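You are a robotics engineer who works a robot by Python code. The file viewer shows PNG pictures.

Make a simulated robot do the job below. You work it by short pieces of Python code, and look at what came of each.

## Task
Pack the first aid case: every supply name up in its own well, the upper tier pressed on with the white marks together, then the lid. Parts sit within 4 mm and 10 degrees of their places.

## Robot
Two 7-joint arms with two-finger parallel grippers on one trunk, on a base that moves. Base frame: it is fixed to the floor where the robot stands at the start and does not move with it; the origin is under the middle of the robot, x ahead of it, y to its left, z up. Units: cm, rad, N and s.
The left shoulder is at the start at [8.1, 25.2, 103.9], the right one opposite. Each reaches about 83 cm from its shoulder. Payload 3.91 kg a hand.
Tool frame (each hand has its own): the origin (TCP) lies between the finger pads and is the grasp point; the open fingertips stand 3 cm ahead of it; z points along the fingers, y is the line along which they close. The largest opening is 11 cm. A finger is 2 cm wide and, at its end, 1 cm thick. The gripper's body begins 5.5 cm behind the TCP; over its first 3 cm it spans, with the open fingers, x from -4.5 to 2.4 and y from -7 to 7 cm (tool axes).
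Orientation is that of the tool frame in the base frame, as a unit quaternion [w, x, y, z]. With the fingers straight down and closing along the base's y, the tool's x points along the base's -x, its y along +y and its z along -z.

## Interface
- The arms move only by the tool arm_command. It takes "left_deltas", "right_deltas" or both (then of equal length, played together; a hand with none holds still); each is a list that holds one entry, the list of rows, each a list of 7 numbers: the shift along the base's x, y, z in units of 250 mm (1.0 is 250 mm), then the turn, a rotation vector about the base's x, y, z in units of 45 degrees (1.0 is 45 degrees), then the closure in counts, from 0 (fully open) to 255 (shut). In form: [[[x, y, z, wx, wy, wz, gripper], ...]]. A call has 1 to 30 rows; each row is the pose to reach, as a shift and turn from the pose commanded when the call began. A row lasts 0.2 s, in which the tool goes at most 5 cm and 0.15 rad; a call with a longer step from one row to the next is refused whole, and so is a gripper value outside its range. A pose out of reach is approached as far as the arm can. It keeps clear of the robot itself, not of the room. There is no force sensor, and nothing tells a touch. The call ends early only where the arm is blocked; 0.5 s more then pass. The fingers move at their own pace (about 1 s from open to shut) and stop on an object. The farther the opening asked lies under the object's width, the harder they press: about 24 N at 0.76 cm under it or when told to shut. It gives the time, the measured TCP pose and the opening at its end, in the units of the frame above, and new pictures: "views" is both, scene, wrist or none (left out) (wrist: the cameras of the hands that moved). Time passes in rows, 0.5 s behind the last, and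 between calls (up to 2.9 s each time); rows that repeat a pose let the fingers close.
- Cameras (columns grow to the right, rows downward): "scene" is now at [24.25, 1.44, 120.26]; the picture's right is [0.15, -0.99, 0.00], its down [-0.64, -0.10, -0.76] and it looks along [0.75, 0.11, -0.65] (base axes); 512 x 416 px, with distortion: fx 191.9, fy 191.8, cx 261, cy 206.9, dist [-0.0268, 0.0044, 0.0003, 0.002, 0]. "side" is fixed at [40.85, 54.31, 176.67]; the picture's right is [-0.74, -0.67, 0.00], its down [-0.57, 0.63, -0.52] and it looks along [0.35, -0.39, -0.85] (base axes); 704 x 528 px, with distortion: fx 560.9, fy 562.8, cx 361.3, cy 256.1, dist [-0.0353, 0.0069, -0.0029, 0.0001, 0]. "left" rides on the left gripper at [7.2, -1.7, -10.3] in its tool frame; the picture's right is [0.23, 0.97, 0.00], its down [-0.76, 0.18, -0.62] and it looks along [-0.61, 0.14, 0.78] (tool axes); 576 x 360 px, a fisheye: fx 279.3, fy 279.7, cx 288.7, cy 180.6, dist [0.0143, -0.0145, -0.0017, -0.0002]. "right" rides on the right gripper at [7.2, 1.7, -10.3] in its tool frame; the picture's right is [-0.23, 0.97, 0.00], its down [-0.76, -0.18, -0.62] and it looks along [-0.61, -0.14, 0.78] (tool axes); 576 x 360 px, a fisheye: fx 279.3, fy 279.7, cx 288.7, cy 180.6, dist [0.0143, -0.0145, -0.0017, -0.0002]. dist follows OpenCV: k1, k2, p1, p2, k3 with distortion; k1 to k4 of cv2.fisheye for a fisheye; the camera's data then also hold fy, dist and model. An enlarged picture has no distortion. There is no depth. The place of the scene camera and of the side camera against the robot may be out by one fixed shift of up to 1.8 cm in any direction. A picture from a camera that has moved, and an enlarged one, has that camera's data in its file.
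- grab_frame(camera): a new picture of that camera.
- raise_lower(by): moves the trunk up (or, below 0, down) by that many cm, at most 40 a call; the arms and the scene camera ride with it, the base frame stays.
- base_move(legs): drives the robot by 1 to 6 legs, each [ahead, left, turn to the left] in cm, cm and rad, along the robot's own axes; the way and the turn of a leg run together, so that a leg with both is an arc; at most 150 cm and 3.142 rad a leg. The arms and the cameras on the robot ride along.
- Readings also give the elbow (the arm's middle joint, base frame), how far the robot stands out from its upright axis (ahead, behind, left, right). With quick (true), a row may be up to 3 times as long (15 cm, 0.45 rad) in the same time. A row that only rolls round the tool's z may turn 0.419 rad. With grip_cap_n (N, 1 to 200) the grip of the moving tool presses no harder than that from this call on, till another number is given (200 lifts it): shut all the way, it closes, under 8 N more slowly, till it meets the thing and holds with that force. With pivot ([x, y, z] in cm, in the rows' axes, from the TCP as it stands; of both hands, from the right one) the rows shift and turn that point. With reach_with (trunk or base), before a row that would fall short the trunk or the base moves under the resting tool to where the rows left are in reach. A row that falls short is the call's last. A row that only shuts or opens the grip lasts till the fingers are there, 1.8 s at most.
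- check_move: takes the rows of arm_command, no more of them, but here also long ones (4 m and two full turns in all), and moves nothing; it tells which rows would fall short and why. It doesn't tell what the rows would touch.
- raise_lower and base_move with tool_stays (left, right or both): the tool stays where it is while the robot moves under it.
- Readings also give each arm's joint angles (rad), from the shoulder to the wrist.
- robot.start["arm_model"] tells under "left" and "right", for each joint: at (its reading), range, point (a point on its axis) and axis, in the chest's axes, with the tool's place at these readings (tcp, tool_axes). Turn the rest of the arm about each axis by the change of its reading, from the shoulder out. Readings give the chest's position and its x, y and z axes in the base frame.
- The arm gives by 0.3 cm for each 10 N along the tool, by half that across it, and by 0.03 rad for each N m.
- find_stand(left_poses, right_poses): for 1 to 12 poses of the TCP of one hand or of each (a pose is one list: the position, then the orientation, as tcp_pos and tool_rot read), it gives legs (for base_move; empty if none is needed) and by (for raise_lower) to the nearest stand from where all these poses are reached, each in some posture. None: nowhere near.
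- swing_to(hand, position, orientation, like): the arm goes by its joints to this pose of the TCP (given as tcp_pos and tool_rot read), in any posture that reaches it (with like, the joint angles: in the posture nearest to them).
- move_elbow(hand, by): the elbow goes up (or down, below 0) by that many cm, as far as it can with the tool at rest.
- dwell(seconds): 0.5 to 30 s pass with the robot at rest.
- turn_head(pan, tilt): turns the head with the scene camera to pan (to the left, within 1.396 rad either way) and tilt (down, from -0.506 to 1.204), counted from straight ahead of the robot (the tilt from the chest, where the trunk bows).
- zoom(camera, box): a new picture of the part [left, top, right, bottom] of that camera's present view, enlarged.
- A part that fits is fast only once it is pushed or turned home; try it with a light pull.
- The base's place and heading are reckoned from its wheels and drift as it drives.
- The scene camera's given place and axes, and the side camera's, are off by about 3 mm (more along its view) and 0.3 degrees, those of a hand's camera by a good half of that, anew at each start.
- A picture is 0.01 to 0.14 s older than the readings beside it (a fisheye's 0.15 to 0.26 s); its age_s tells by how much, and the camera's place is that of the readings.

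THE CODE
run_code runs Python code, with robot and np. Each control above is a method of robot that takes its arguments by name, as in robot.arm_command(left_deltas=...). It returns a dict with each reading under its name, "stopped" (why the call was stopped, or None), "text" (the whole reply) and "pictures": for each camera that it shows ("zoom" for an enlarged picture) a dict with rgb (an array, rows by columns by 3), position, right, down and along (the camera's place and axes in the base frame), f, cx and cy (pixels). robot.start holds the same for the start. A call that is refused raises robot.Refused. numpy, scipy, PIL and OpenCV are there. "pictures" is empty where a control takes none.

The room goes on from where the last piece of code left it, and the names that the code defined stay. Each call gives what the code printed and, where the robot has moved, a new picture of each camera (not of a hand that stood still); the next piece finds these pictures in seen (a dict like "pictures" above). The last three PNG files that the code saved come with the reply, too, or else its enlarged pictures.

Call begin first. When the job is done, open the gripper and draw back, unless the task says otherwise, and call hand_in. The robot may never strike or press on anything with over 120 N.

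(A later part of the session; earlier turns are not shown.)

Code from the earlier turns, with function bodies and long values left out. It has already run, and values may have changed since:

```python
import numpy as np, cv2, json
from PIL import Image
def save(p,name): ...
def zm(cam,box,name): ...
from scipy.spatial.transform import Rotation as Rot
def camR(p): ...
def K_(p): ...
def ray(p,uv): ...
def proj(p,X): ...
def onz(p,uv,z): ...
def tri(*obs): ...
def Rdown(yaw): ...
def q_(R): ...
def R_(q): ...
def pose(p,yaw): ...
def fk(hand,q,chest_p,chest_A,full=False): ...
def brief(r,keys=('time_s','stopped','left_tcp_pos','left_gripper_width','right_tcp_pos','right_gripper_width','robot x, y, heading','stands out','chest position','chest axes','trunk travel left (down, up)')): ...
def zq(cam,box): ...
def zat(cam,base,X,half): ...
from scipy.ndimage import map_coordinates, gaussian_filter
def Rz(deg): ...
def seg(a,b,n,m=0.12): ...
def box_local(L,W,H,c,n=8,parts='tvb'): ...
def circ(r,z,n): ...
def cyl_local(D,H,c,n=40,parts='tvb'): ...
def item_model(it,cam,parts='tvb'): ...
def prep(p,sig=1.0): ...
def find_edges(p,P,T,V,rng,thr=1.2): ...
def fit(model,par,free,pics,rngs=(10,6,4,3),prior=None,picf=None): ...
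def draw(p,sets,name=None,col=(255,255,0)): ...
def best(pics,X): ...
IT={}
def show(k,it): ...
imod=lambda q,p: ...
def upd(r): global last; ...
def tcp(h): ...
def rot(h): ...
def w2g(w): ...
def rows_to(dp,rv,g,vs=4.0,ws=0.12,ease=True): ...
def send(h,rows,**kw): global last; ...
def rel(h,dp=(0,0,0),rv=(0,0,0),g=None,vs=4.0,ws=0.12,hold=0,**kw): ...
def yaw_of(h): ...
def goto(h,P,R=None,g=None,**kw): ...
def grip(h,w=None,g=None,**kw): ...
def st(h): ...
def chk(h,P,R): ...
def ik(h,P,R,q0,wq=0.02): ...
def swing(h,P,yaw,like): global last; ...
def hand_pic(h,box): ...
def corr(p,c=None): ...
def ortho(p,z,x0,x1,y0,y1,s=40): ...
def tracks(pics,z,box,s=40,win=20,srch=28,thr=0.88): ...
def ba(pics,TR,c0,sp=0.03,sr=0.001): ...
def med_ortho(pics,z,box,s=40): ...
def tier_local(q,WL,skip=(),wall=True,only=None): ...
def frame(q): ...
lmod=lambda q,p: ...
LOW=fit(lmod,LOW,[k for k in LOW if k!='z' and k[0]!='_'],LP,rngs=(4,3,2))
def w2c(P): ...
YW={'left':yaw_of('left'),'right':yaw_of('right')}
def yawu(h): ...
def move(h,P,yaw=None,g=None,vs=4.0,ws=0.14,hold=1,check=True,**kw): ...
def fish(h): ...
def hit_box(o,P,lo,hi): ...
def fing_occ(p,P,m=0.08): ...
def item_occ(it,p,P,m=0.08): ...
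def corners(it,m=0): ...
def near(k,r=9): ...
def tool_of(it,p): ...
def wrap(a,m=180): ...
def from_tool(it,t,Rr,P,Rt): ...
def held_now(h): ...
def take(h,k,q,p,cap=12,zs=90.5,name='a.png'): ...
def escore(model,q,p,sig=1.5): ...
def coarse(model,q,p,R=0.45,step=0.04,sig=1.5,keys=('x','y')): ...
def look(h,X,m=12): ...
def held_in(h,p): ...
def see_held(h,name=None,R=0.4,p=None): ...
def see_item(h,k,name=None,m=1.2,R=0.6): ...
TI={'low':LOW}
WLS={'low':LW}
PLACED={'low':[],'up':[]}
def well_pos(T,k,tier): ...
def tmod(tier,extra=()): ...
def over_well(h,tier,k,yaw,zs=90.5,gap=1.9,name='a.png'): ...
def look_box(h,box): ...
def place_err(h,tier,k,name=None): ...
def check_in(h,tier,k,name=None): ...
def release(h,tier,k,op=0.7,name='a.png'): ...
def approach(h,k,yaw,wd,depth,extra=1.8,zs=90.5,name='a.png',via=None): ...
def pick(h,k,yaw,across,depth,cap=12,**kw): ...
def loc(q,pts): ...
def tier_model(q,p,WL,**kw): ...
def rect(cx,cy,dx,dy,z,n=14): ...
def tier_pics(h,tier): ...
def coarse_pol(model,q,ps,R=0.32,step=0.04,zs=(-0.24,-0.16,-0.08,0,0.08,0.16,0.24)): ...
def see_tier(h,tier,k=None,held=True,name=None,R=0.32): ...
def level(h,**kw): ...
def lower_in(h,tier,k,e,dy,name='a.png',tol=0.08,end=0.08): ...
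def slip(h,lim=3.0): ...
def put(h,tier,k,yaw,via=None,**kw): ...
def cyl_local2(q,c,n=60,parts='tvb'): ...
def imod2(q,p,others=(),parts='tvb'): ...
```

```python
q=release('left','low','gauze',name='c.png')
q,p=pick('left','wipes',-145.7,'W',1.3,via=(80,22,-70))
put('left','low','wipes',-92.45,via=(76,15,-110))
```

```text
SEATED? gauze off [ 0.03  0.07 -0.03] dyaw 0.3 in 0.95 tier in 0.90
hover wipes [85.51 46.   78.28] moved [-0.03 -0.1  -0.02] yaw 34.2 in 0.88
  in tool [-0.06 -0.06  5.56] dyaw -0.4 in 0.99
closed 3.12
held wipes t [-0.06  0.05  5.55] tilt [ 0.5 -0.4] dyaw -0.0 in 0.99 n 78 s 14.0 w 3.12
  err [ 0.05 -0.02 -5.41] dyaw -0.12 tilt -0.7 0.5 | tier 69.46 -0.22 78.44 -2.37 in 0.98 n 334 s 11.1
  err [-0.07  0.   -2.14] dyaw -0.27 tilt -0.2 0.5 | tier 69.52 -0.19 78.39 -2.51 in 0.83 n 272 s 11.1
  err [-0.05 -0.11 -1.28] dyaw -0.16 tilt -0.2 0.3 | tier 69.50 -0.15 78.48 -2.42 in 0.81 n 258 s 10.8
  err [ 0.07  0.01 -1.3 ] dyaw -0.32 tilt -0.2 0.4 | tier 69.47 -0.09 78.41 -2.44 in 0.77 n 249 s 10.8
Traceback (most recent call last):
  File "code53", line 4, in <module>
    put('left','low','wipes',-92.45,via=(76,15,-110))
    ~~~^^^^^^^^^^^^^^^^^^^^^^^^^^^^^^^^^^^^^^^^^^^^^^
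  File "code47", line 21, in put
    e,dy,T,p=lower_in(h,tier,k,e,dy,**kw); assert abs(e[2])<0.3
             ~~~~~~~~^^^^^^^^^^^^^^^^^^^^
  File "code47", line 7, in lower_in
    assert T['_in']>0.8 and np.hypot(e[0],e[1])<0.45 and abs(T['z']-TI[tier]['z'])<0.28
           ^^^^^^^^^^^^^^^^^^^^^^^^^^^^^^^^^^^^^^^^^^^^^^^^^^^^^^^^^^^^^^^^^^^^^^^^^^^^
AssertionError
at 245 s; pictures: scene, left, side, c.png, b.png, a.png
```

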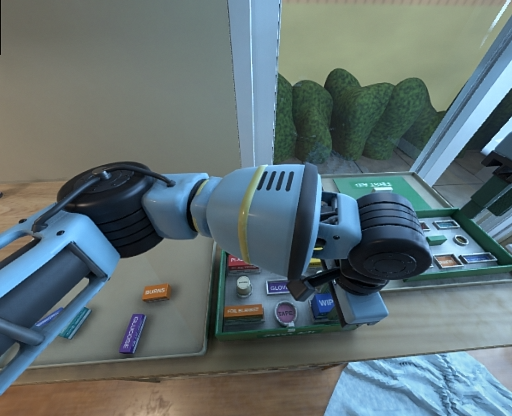

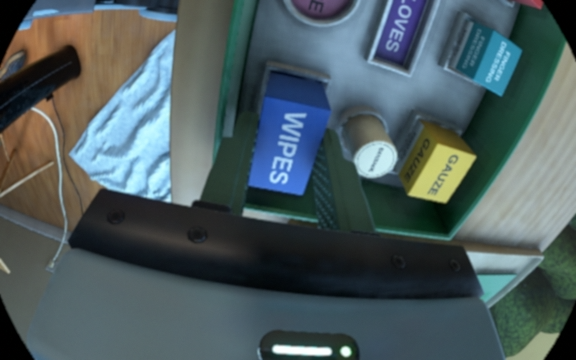

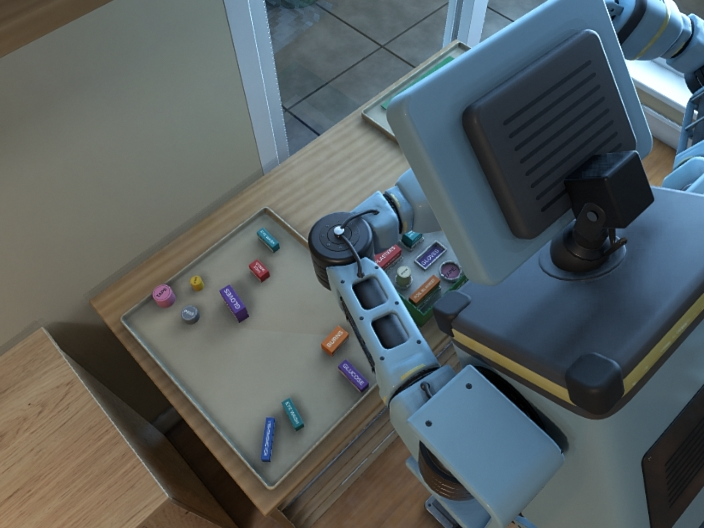

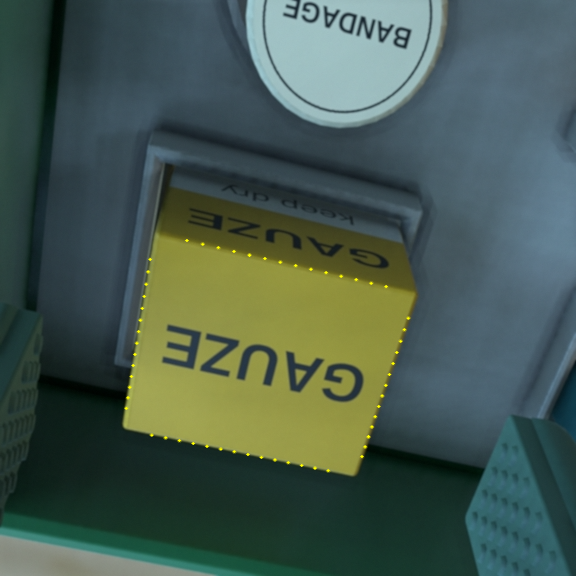

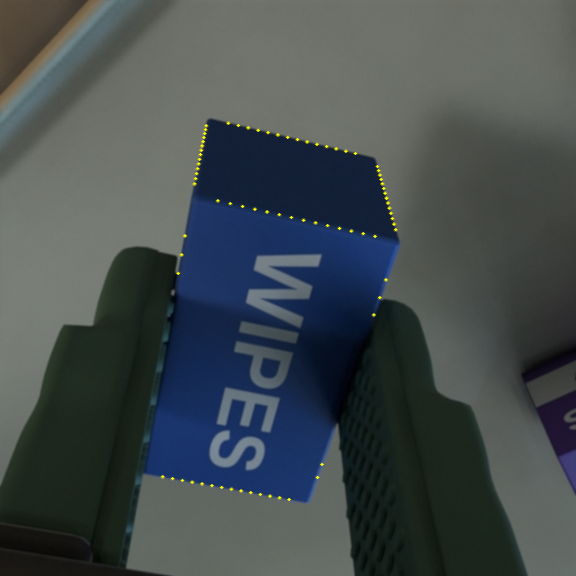

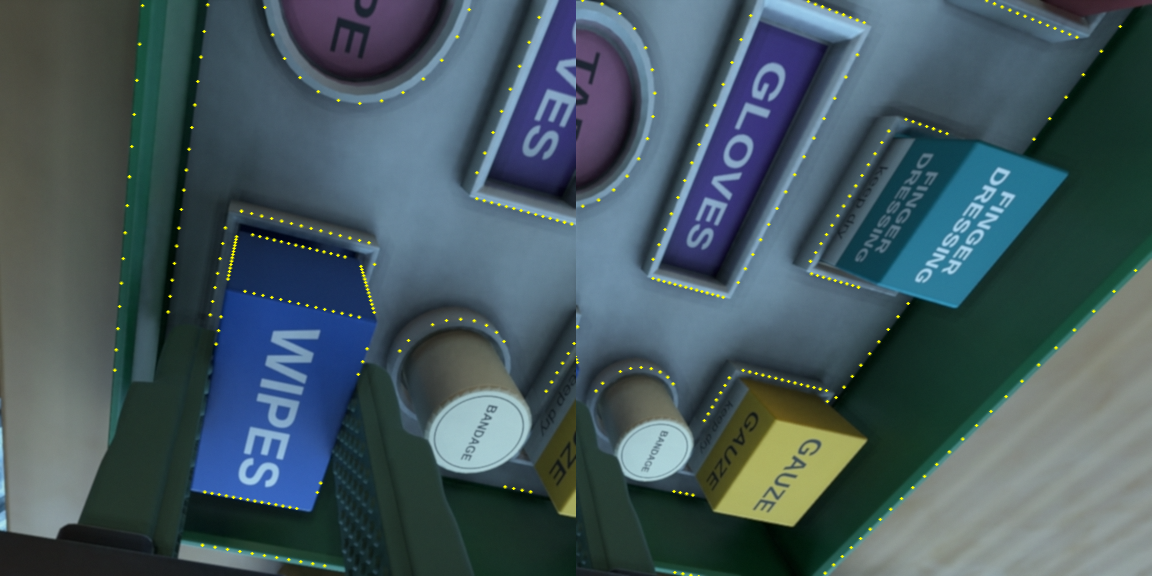

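```python
def go_down(h,tier,k,e,name='a.png',end=0.08):
    rel(h,(e[0]*.6,e[1]*.6,e[2]+0.55),vs=0.3,hold=1); e,dy,T,p=place_err(h,tier,k,name)
    assert e[2]>-0.8 and np.hypot(e[0],e[1])<0.25
    slip(h)
    rel(h,(e[0]*.5,e[1]*.5,e[2]+end),vs=0.3,hold=1); out=place_err(h,tier,k,name); slip(h); return out
def lower_in(h,tier,k,e,dy,name='a.png',tol=0.08,end=0.08):
    rim=TI[tier]['rim']
    for i in range(5):
        gn=1.0 if i==0 else 0.7
        rel(h,(e[0]*gn,e[1]*gn,min(0,e[2]+rim+0.4)),(0,0,np.radians(dy)*gn),vs=0.5,hold=2); e,dy,T,p=place_err(h,tier,k,name)
        assert T['_in']>0.72 and np.hypot(e[0],e[1])<0.45 and abs(T['z']-TI[tier]['z'])<0.3
        if max(abs(e[0]),abs(e[1]))<tol and abs(dy)<0.7: break
    assert max(abs(e[0]),abs(e[1]))<0.13
    return go_down(h,tier,k,e,name,end)
e,dy,T,p=place_err('left','low','wipes'); e,dy,T,p=go_down('left','low','wipes',e)
```

```text
err [ 0.07  0.   -1.3 ] dyaw -0.31 tilt -0.2 0.4 | tier 69.47 -0.09 78.41 -2.42 in 0.78 n 248 s 10.8
  err [ 0.06  0.1  -0.45] dyaw -0.17 tilt -0.3 0.4 | tier 69.55 -0.16 78.51 -2.83 in 0.95 n 217 s 9.3
  slip px med 1.5 p75 3.2 n 36/36
  err [ 0.05  0.02 -0.23] dyaw 0.27 tilt -0.1 0.4 | tier 69.43 -0.19 78.24 -2.41 in 0.94 n 213 s 10.7
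  slip px med 1.5 p75 3.2 n 36/36
at 246 s; pictures: scene, left, side, a.png, b.png
```

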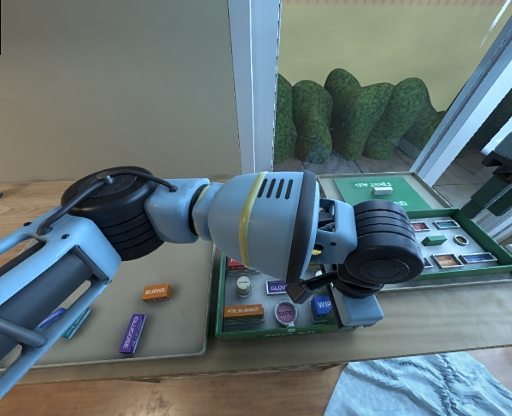

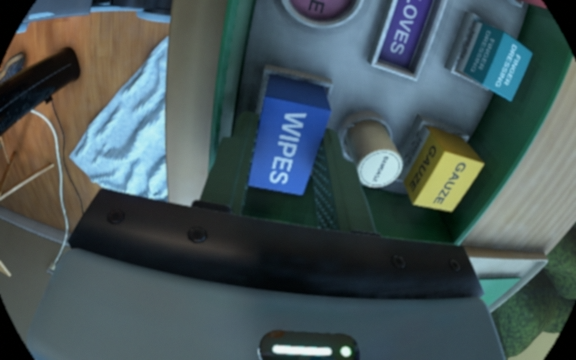

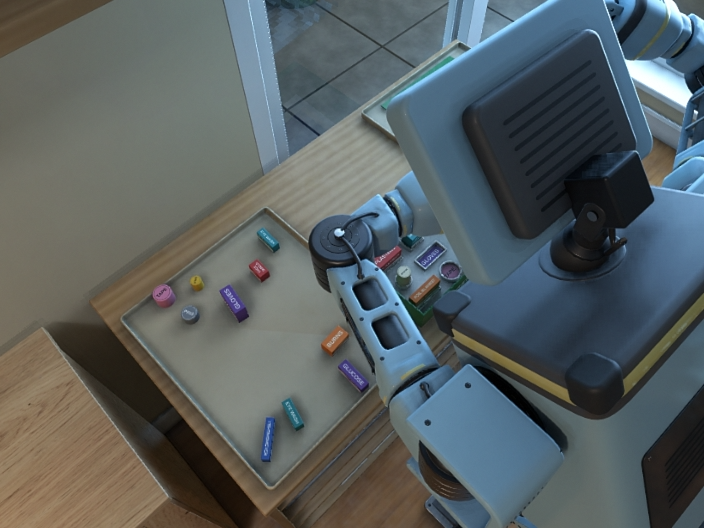

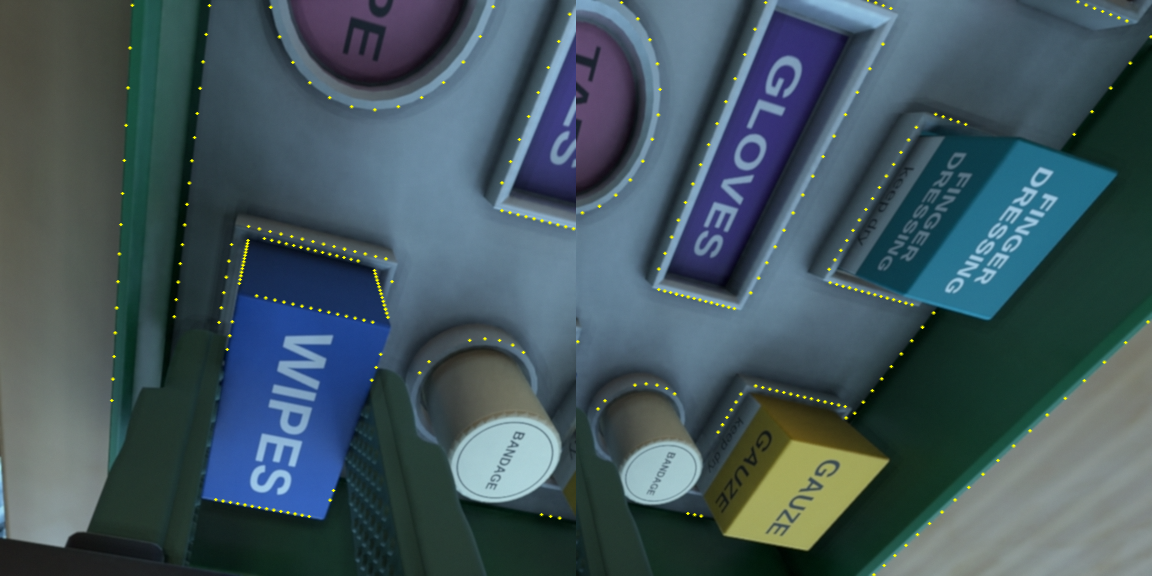

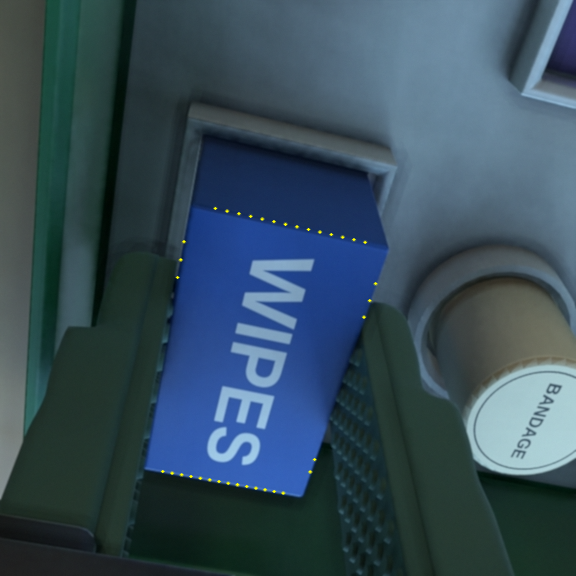

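```python
q=release('left','low','wipes',op=0.55,name='c.png')
q,p=pick('left','tape',4,'W',1.3,via=(80,20,-40))
move('left',[78,18,90.5],-2.45,hold=0)
e,dy,T,p=over_well('left','low','tape',-2.45)
```

```text
SEATED? wipes off [-0.03 -0.05  0.02] dyaw -0.0 in 0.96 tier in 0.88
hover tape [101.34  42.04  78.31] moved [-0.2  -0.08  0.01] yaw 0.1 in 0.86
  in tool [0.09 0.05 4.87] dyaw -3.4 in 0.85
  in tool [ 0.03 -0.01  4.69] dyaw -3.4 in 0.88
closed 3.51
held tape t [-0.04  0.01  4.73] tilt [-0.5  0.3] dyaw -3.4 in 0.90 n 122 s 13.2 w 3.51
  err [-0.25  0.11 -5.45] dyaw 0.00 tilt -0.3 0.7 | tier 69.29 -0.10 78.29 -2.46 in 0.89 n 209 s 10.0
  err [ 0.33  0.05 -1.83] dyaw 0.00 tilt -0.4 0.8 | tier 69.59 -0.24 78.28 -2.49 in 0.82 n 132 s 6.6
at 267 s; pictures: scene, left, side, c.png, b.png, a.png
```

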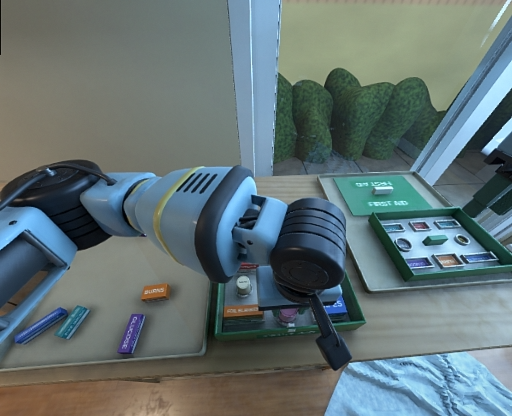

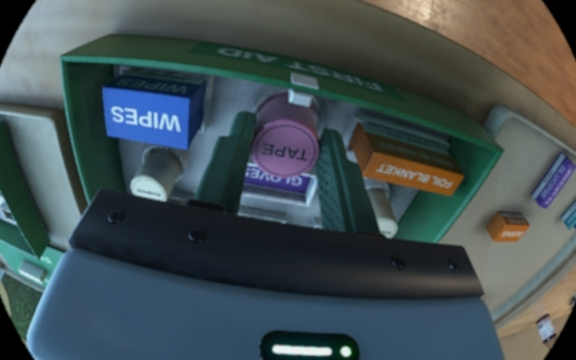

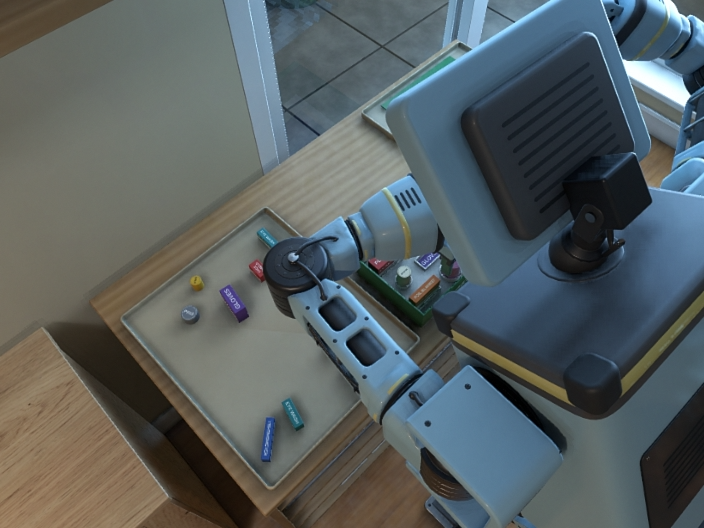

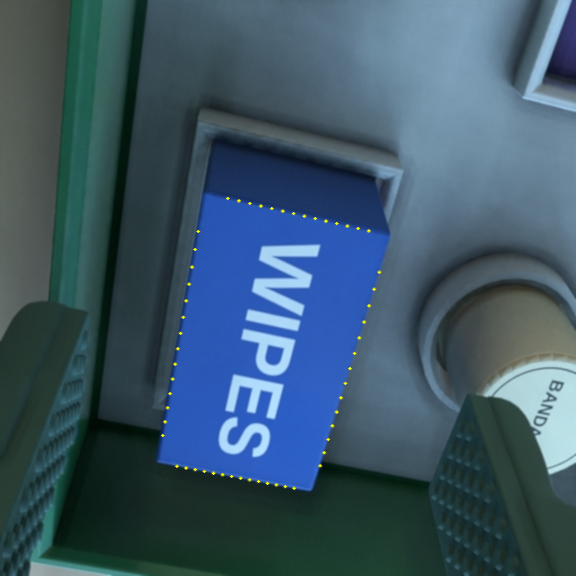

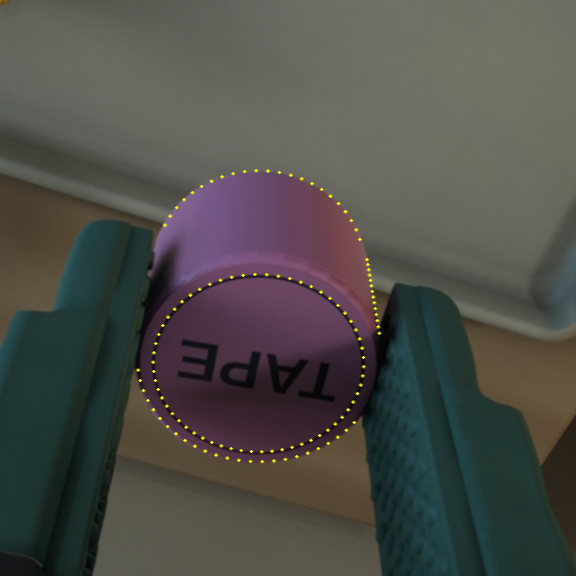

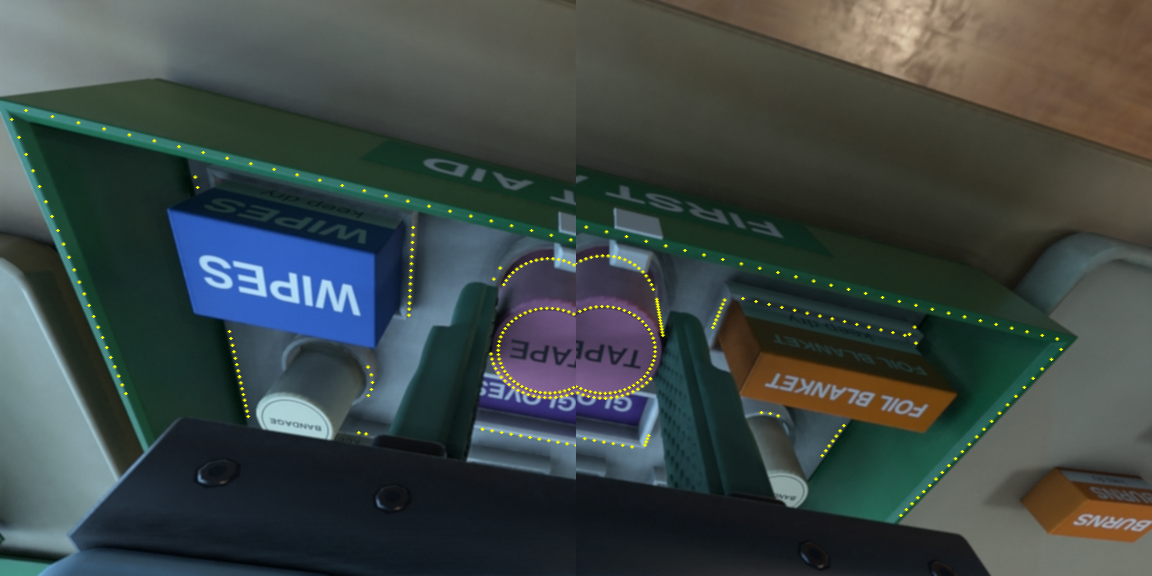

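```python
OFF={'finger':(-0.07,0,-0.01),'plasters':(0.01,-0.05,-0.08),'foil':(-0.01,0.08,-0.03),'band1':(0.01,0.04,0.03),'band2':(0.06,0.08,0.03),'gauze':(0.03,0.07,-0.03),'wipes':(-0.03,-0.05,0.02)}
def placed_it(q,tier,k):
    w=well_pos(q,k,tier)+np.array(OFF.get(k,(0,0,0))); return dict(IT[k],x=w[0],y=w[1],z=w[2],yaw=q['yaw']-90,rx=0,ry=0)
def tmod(tier,extra=(),marks=True):
    def md(q,p):
        P,T,V=tier_model(q,p,WLS[tier]); its=[placed_it(q,tier,j) for j in PLACED[tier]]; own=np.full(len(P),-1)
        if marks:
            R,o=frame(q); c=R.T@(p['position']-o)
            if 'Hb' in q:
                p1,t1=rect(0,0,q['A'],q['B'],q['Hb'],50); P=np.vstack([P,p1@R.T+o]); T=np.vstack([T,t1@R.T]); V=np.r_[V,np.repeat([c[1]>q['B']/2+1,c[0]<-q['A']/2-1,c[1]<-q['B']/2-1,c[0]>q['A']/2+1],50)]; own=np.r_[own,np.full(200,-1)]
            for i,it in enumerate(its):
                Ri,oi=frame(it); p1,t1=rect(0,0,it['L']-.04,it['W']-.04,it['H']-.02,10) if it['kind']=='box' else circ(it['ring']/2,it['H'],20)
                P=np.vstack([P,p1@Ri.T+oi]); T=np.vstack([T,t1@Ri.T]); V=np.r_[V,np.ones(len(p1),bool)]; own=np.r_[own,np.full(len(p1),i)]
        if q.get('_novis'): return P,T,V
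        V=V&~fing_occ(p,P,0.15)
        for i,it in enumerate(its+list(extra)): V=V&(~item_occ(it,p,P,0.12)|(own==i))
        return P,T,V
    return md
def inliers(md,q,ps):
    n=0;N=0
    for p in ps:
        P,T,V=md(q,p); idx,e,nn=find_edges(p,P,T,V,2); r=abs(((proj(p,P[idx])-e)*nn).sum(1)); n+=np.exp(-r**2/1.0).sum()
    return n
def coarse_all(md,q,ps,R=0.3,step=0.03,zs=np.arange(-0.27,0.28,0.045)):
    a=np.arange(-R,R+1e-6,step); D=np.array(np.meshgrid(a,a,zs,indexing='ij')).reshape(3,-1).T; S=0;N=0
    for p in ps:
        g=prep(p,1.0); P,T,V=md(q,p); P=P[V];T=T[V]
        if len(P)==0: continue
        uv=proj(p,P); H,W=g.shape[:2]; ok=(uv[:,0]>12)&(uv[:,0]<W-12)&(uv[:,1]>12)&(uv[:,1]<H-12); P=P[ok];T=T[ok];uv=uv[ok]
        if len(P)==0: continue
        t=proj(p,P+0.01*T)-uv; t/=np.linalg.norm(t,axis=1)[:,None]; n=np.c_[-t[:,1],t[:,0]]
        J=np.array([((proj(p,P+0.1*e)-uv)*n).sum(1)/0.1 for e in np.eye(3)]); s=np.arange(-40,40.01,0.5)
        U=uv[:,None]+s[None,:,None]*n[:,None]; pr=np.stack([map_coordinates(g[:,:,c],[U[...,1],U[...,0]],order=1,mode='nearest') for c in range(3)],-1)
        d=np.zeros_like(pr); d[:,2:-2]=pr[:,:-4]-pr[:,4:]
        zl=(P-frame(q)[1])[:,2]; pol=(zl>-0.15)&(zl<q['rim']+0.3)
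        E=np.where(pol[:,None],np.clip(d.mean(2)*1.5,-6,12),np.minimum(np.linalg.norm(d,axis=2),12))
        E=E-gaussian_filter(E,(0,6))*0.5
        j=np.clip(np.round((D@J+40)*2).astype(int),0,len(s)-1); S=S+E[np.arange(len(P))[None],j].sum(1); N+=len(P)
    i=S.argmax(); return dict(q,x=q['x']+D[i,0],y=q['y']+D[i,1],z=q['z']+D[i,2]),float(S[i]/N)
def see_tier(h,tier,k=None,held=True,name=None,R=0.3):
    T=TI[tier]; ps=tier_pics(h,tier); p=ps[0]; ex=[held_in(h,p)] if held else []
    md=tmod(tier,ex); q,s=coarse_all(md,T,ps,R=R)
    q=fit(md,q,['x','y','z','yaw','rx','ry'],ps,rngs=(3,2,2),prior={'rx':0.03,'ry':0.03,'z':0.05,'yaw':0.1}); q['_s']=s
    if name: Image.fromarray(np.hstack([draw(a,[md(q,a)]+[imod2(e,a) for e in ex]) for a in ps])).save(name)
    return q,p
LOW.pop('Hb'); LOW['z']=78.4
e,dy,T,p=place_err('left','low','tape','a.png')
ps=tier_pics('left','low'); md=tmod('low',[held_in('left',ps[0])])
for hb in (-0.2,-0.3,-0.4,-0.5): print(hb,inliers(md,dict(T,Hb=hb),ps))
```

```text
err [ 0.2   0.13 -1.74] dyaw 0.00 tilt -0.4 0.8 | tier 69.45 -0.14 78.38 -2.28 in 0.88 n 241 s 6.3
-0.2 198.66632647952036
-0.3 181.2456314537352
-0.4 189.86169475422935
-0.5 214.30761782229172
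at 267 s; pictures: a.png
```

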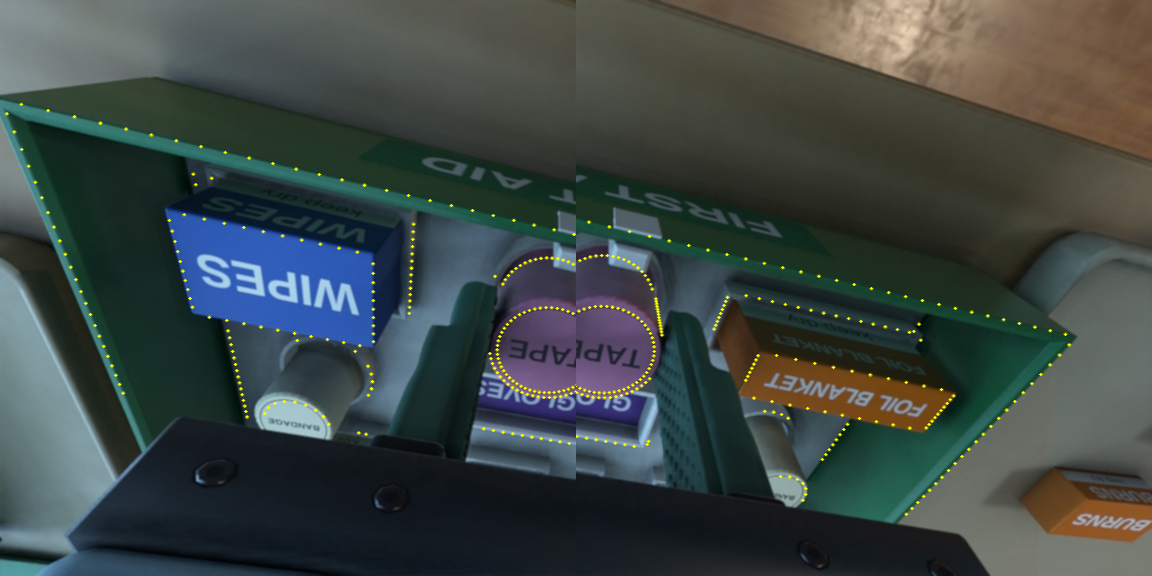

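```python
e,dy,T,p=lower_in('left','low','tape',e,dy)
```

```text
err [ 0.06  0.03 -1.4 ] dyaw 0.00 tilt -0.3 0.7 | tier 69.48 -0.03 78.39 -2.32 in 0.84 n 232 s 6.2
  err [-0.   -0.03 -0.6 ] dyaw 0.00 tilt -0.2 0.8 | tier 69.43 -0.18 78.37 -2.34 in 0.90 n 219 s 6.2
  slip px med 0.9 p75 2.2 n 85/85
  err [ 0.04  0.08 -0.15] dyaw 0.00 tilt -0.4 0.7 | tier 69.45 0.05 78.38 -2.22 in 0.85 n 205 s 6.1
  slip px med 0.8 p75 1.8 n 85/85
at 270 s; pictures: scene, left, side, a.png, b.png
```

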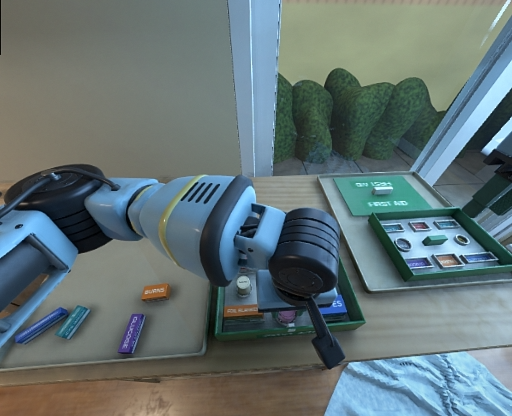

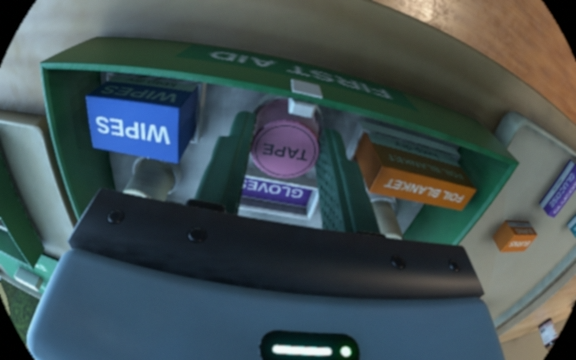

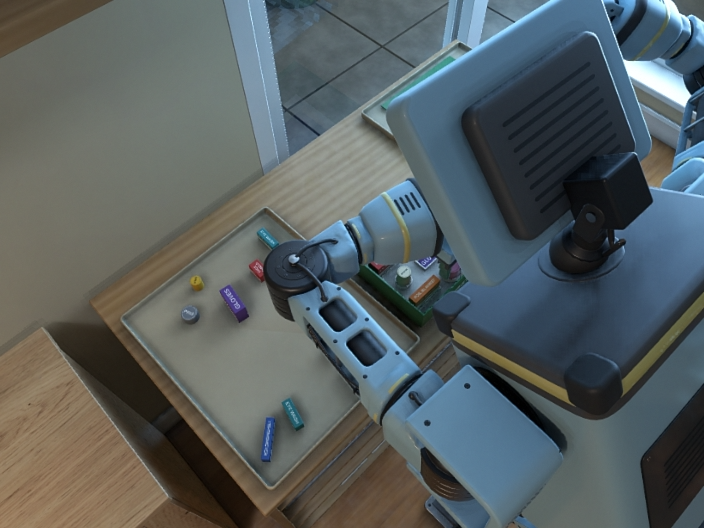

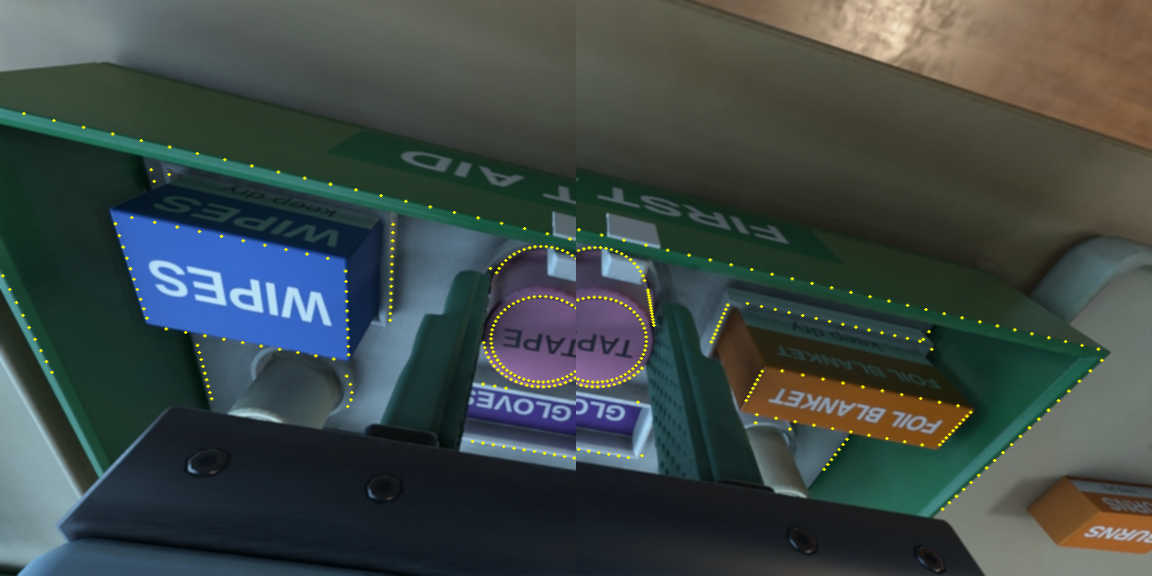

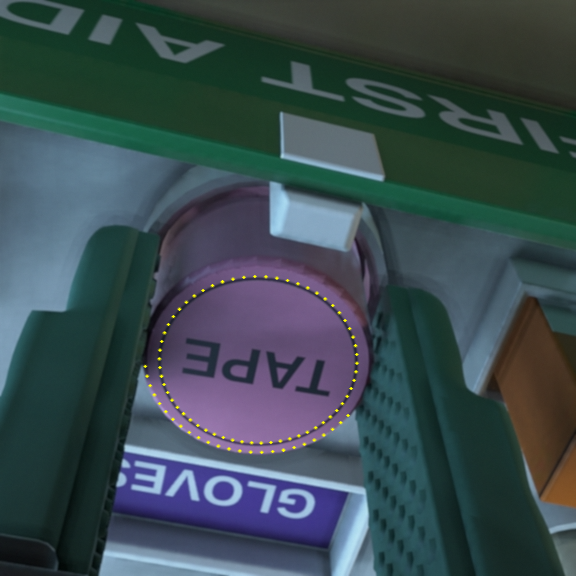

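```python
def check_in(h,tier,k,name=None):
    if k in PLACED[tier]: PLACED[tier].remove(k)
    T,p=see_tier(h,tier,held=False); PLACED[tier].append(k); wp=well_pos(T,k,tier); it=dict(IT[k],x=wp[0],y=wp[1],z=wp[2],yaw=T['yaw']-90,rx=0,ry=0)
    p2=look(h,corners(it,1.0)); md=lambda q,pp:imod2(q,pp,(),'t'); q,s=coarse(md,it,p2,R=0.25)
    q=fit(md,q,['x','y','z']+(['yaw'] if it['kind']=='box' else []),[p2],rngs=(6,4,3)); OFF[k]=tuple(frame(q)[1]-wp)
    print('SEATED?',k,'off',frame(q)[1]-wp,'dyaw %.1f'%wrap(q['yaw']-T['yaw']+90),'in %.2f'%q['_in'],'tier in %.2f'%T['_in'])
    if name: draw(p2,[md(q,p2)],name)
    return q
q=release('left','low','tape',name='c.png')
q,p=pick('left','gloves',-11.5,'W',1.5,via=(78,18,-5))
put('left','low','gloves',-92.45,via=(78,15,-70))
```

```text
SEATED? tape off [ 0.1   0.   -0.06] dyaw 0.0 in 0.87 tier in 0.88
hover gloves [89.83 34.08 78.29] moved [-0.08 -0.12 -0.01] yaw -11.5 in 0.98
  in tool [-0.01 -0.04  5.8 ] dyaw 0.1 in 0.98
closed 2.22
held gloves t [-0.07  0.01  5.82] tilt [0.  0.4] dyaw -0.1 in 0.92 n 87 s 13.9 w 2.22
  err [ 0.09 -0.09 -5.49] dyaw -0.39 tilt -0.5 0.2 | tier 69.55 -0.18 78.54 -2.58 in 0.97 n 400 s 6.5
  err [-0.17 -0.   -1.98] dyaw 0.01 tilt -0.7 0.3 | tier 69.40 -0.11 78.44 -2.67 in 0.94 n 299 s 5.5
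  err [ 0.18  0.06 -1.32] dyaw 0.08 tilt -0.6 0.3 | tier 69.44 -0.20 78.53 -2.68 in 0.95 n 294 s 5.6
  err [-0.05 -0.03 -1.33] dyaw -0.02 tilt -0.7 0.2 | tier 69.35 -0.18 78.58 -2.73 in 0.94 n 285 s 5.6
  err [ 0.04  0.02 -0.8 ] dyaw 0.02 tilt -0.5 0.2 | tier 69.47 -0.22 78.38 -2.64 in 0.95 n 274 s 5.8
  slip px med 1.6 p75 2.9 n 38/38
  err [ 0.04  0.02 -0.09] dyaw 0.03 tilt -0.5 0.2 | tier 69.48 -0.16 78.36 -2.68 in 0.95 n 263 s 5.6
  slip px med 1.2 p75 2.9 n 38/38
at 291 s; pictures: scene, left, side, c.png, a.png, b.png
```

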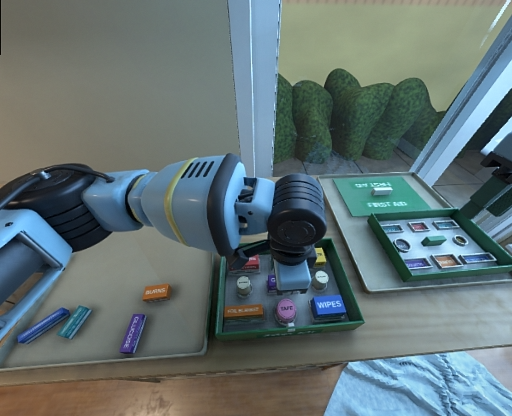

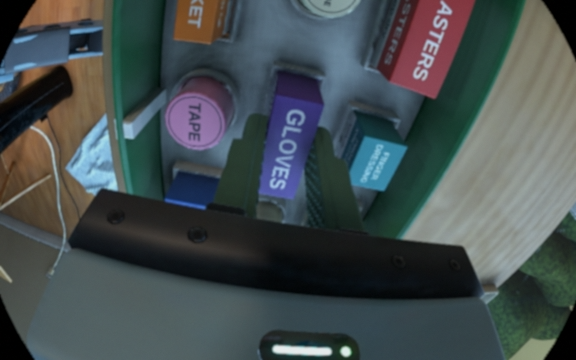

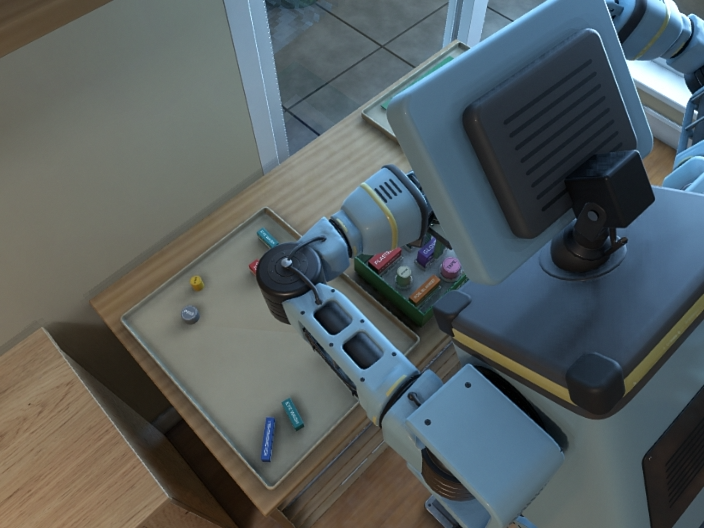

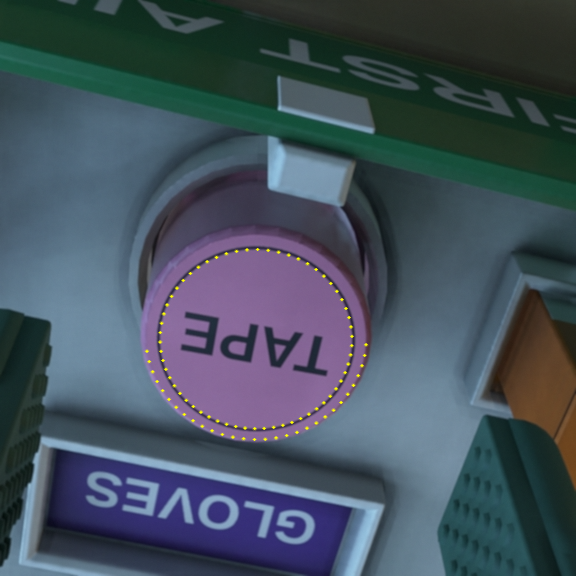

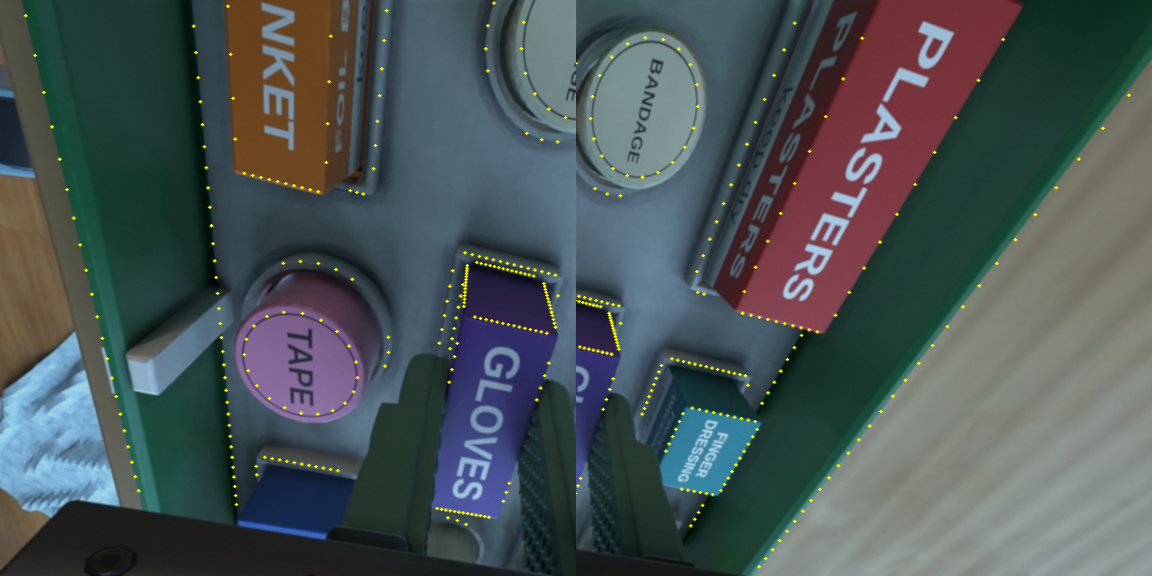

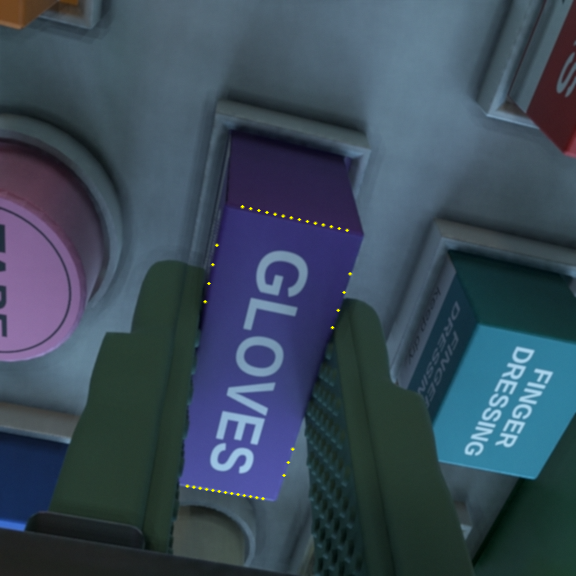

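```python
q=release('left','low','gloves',name='c.png')
move('left',[*tcp('left')[:2],92],hold=0); move('left',[76,32,94],-40)
CALR=[]
for P,y,tl in [((76,-40,93),-2.5,(0,0,0)),((73,-46,93),-2.5,(0,0,0)),((76,-35,90),-2.5,(0,0,0)),((76,-38,93),45,(0,0,0)),((76,-40,93),87.5,(0,0,0)),((74,-45,90),87.5,(0,0,0)),((76,-41,94),135,(0,0,0)),((76,-44,94),87.5,(20,0,0)),((78,-41,94),-2.5,(0,-20,0)),((73,-41,94),-2.5,(0,14,0)),((76,-44,94),-2.5,(-20,0,0)),((76,-41,92),-45,(0,0,0)),((76,-41,93),-92.5,(0,0,0)),((79,-44,90),-92.5,(0,0,0)),((76,-38,94),-92.5,(20,0,0)),((75,-41,94),-150,(0,0,0))]:
    R=Rot.from_rotvec(np.radians(tl))*Rdown(y)
    t=chk('right',P,R)
    if not t.startswith('every'): print(P,y,t[:150]); continue
    r=goto('right',P,R,g=0,hold=4); YW['right']=y
    if r['stopped']: break
    st('right'); CALR.append(hand_pic('right',[160,0,420,150]))
n=len(CALR); ims=[cv2.resize(p['rgb'],(240,240)) for p in CALR]+[np.zeros((240,240,3),np.uint8)]*(18-n)
Image.fromarray(np.vstack([np.hstack(ims[i:i+6]) for i in (0,6,12)])).save('a.png')
```

```text
SEATED? gloves off [ 0.   -0.07 -0.17] dyaw -0.2 in 1.00 tier in 0.86
right t 298.9 tcp [ 75.92 -40.17  93.07] yaw -2.41 zax [-0.002, -0.002, -1.0] w 11.01 q [2.196, 1.201, -1.487, 1.662, 1.607, -1.714, 0.386] elb [46.44, -47.49, 107.79]
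right t 300.2 tcp [ 73.   -46.14  92.76] yaw -2.41 zax [-0.002, -0.002, -1.0] w 11.01 q [2.175, 1.319, -1.463, 1.621, 1.588, -1.723, 0.227] elb [42.69, -49.13, 107.16]
right t 301.7 tcp [ 76.19 -34.7   90.35] yaw -2.86 zax [0.004, 0.0019, -1.0] w 11.01 q [2.171, 1.155, -1.531, 1.778, 1.602, -1.635, 0.557] elb [47.99, -47.12, 107.16]
right t 304.0 tcp [ 75.96 -38.09  92.69] yaw 45.39 zax [-0.0011, -0.0026, -1.0] w 11.01 q [2.171, 1.185, -1.457, 1.709, 1.604, -1.717, -0.38] elb [46.72, -47.41, 107.21]
right t 306.3 tcp [ 76.09 -39.61  93.2 ] yaw 87.41 zax [-0.0014, -0.0014, -1.0] w 11.01 q [2.142, 1.196, -1.408, 1.669, 1.592, -1.744, -1.166] elb [46.53, -47.44, 107.05]
right t 307.6 tcp [ 74.   -45.02  89.9 ] yaw 87.41 zax [-0.0014, -0.0014, -1.0] w 11.01 q [2.068, 1.295, -1.412, 1.625, 1.559, -1.672, -1.312] elb [43.56, -48.61, 105.89]
right t 309.9 tcp [ 75.9  -41.29  94.03] yaw 134.97 zax [-0.0022, 0.0052, -1.0] w 11.01 q [2.105, 1.203, -1.33, 1.63, 1.578, -1.785, -2.044] elb [46.64, -47.8, 106.72]
right t 312.4 tcp [ 76.01 -44.04  93.91] yaw 87.80 zax [-0.0041, 0.34, -0.9404] w 11.01 q [2.026, 1.213, -1.248, 1.354, 1.841, -1.768, -1.447] elb [45.93, -47.61, 105.55]
right t 316.1 tcp [ 77.94 -41.04  94.13] yaw -2.10 zax [0.3426, -0.0027, -0.9395] w 11.01 q [1.958, 1.325, -1.194, 1.815, 1.45, -1.456, 0.4] elb [42.41, -48.85, 105.42]
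right t 318.0 tcp [ 73.02 -40.88  93.94] yaw -2.56 zax [-0.2443, -0.0023, -0.9697] w 11.01 q [2.037, 1.143, -1.257, 1.574, 1.613, -2.03, 0.379] elb [47.89, -47.05, 105.64]
right t 319.7 tcp [ 76.15 -43.82  94.08] yaw -2.99 zax [0.0015, -0.343, -0.9393] w 11.01 q [2.047, 1.164, -1.293, 1.717, 1.23, -1.904, 0.389] elb [47.52, -47.43, 105.77]
right t 322.0 tcp [ 75.85 -41.06  91.94] yaw -44.92 zax [0.0008, 0.0018, -1.0] w 11.01 q [1.918, 1.192, -1.152, 1.649, 1.51, -1.794, 1.1] elb [46.38, -47.71, 104.16]
right t 324.3 tcp [ 75.91 -41.17  92.93] yaw -92.27 zax [0.0029, 0.0028, -1.0] w 11.01 q [1.892, 1.18, -1.107, 1.639, 1.499, -1.819, 1.927] elb [46.33, -47.44, 104.69]
right t 325.6 tcp [ 79.13 -43.74  90.23] yaw -92.27 zax [-0.0015, -0.0042, -1.0] w 11.01 q [1.869, 1.105, -1.126, 1.452, 1.422, -1.768, 1.803] elb [49.33, -46.38, 103.44]
right t 327.1 tcp [ 76.11 -37.96  93.86] yaw -92.65 zax [0.0013, 0.3388, -0.9409] w 11.01 q [1.81, 1.176, -0.991, 1.55, 1.782, -1.765, 1.906] elb [46.59, -47.59, 103.14]
right t 329.8 tcp [ 74.83 -41.13  94.07] yaw -149.87 zax [0.0019, 0.0005, -1.0] w 11.01 q [1.861, 1.204, -1.051, 1.677, 1.504, -1.847, 2.937] elb [45.74, -47.7, 104.93]
at 330 s; pictures: scene, right, left, side, c.png, a.png
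```

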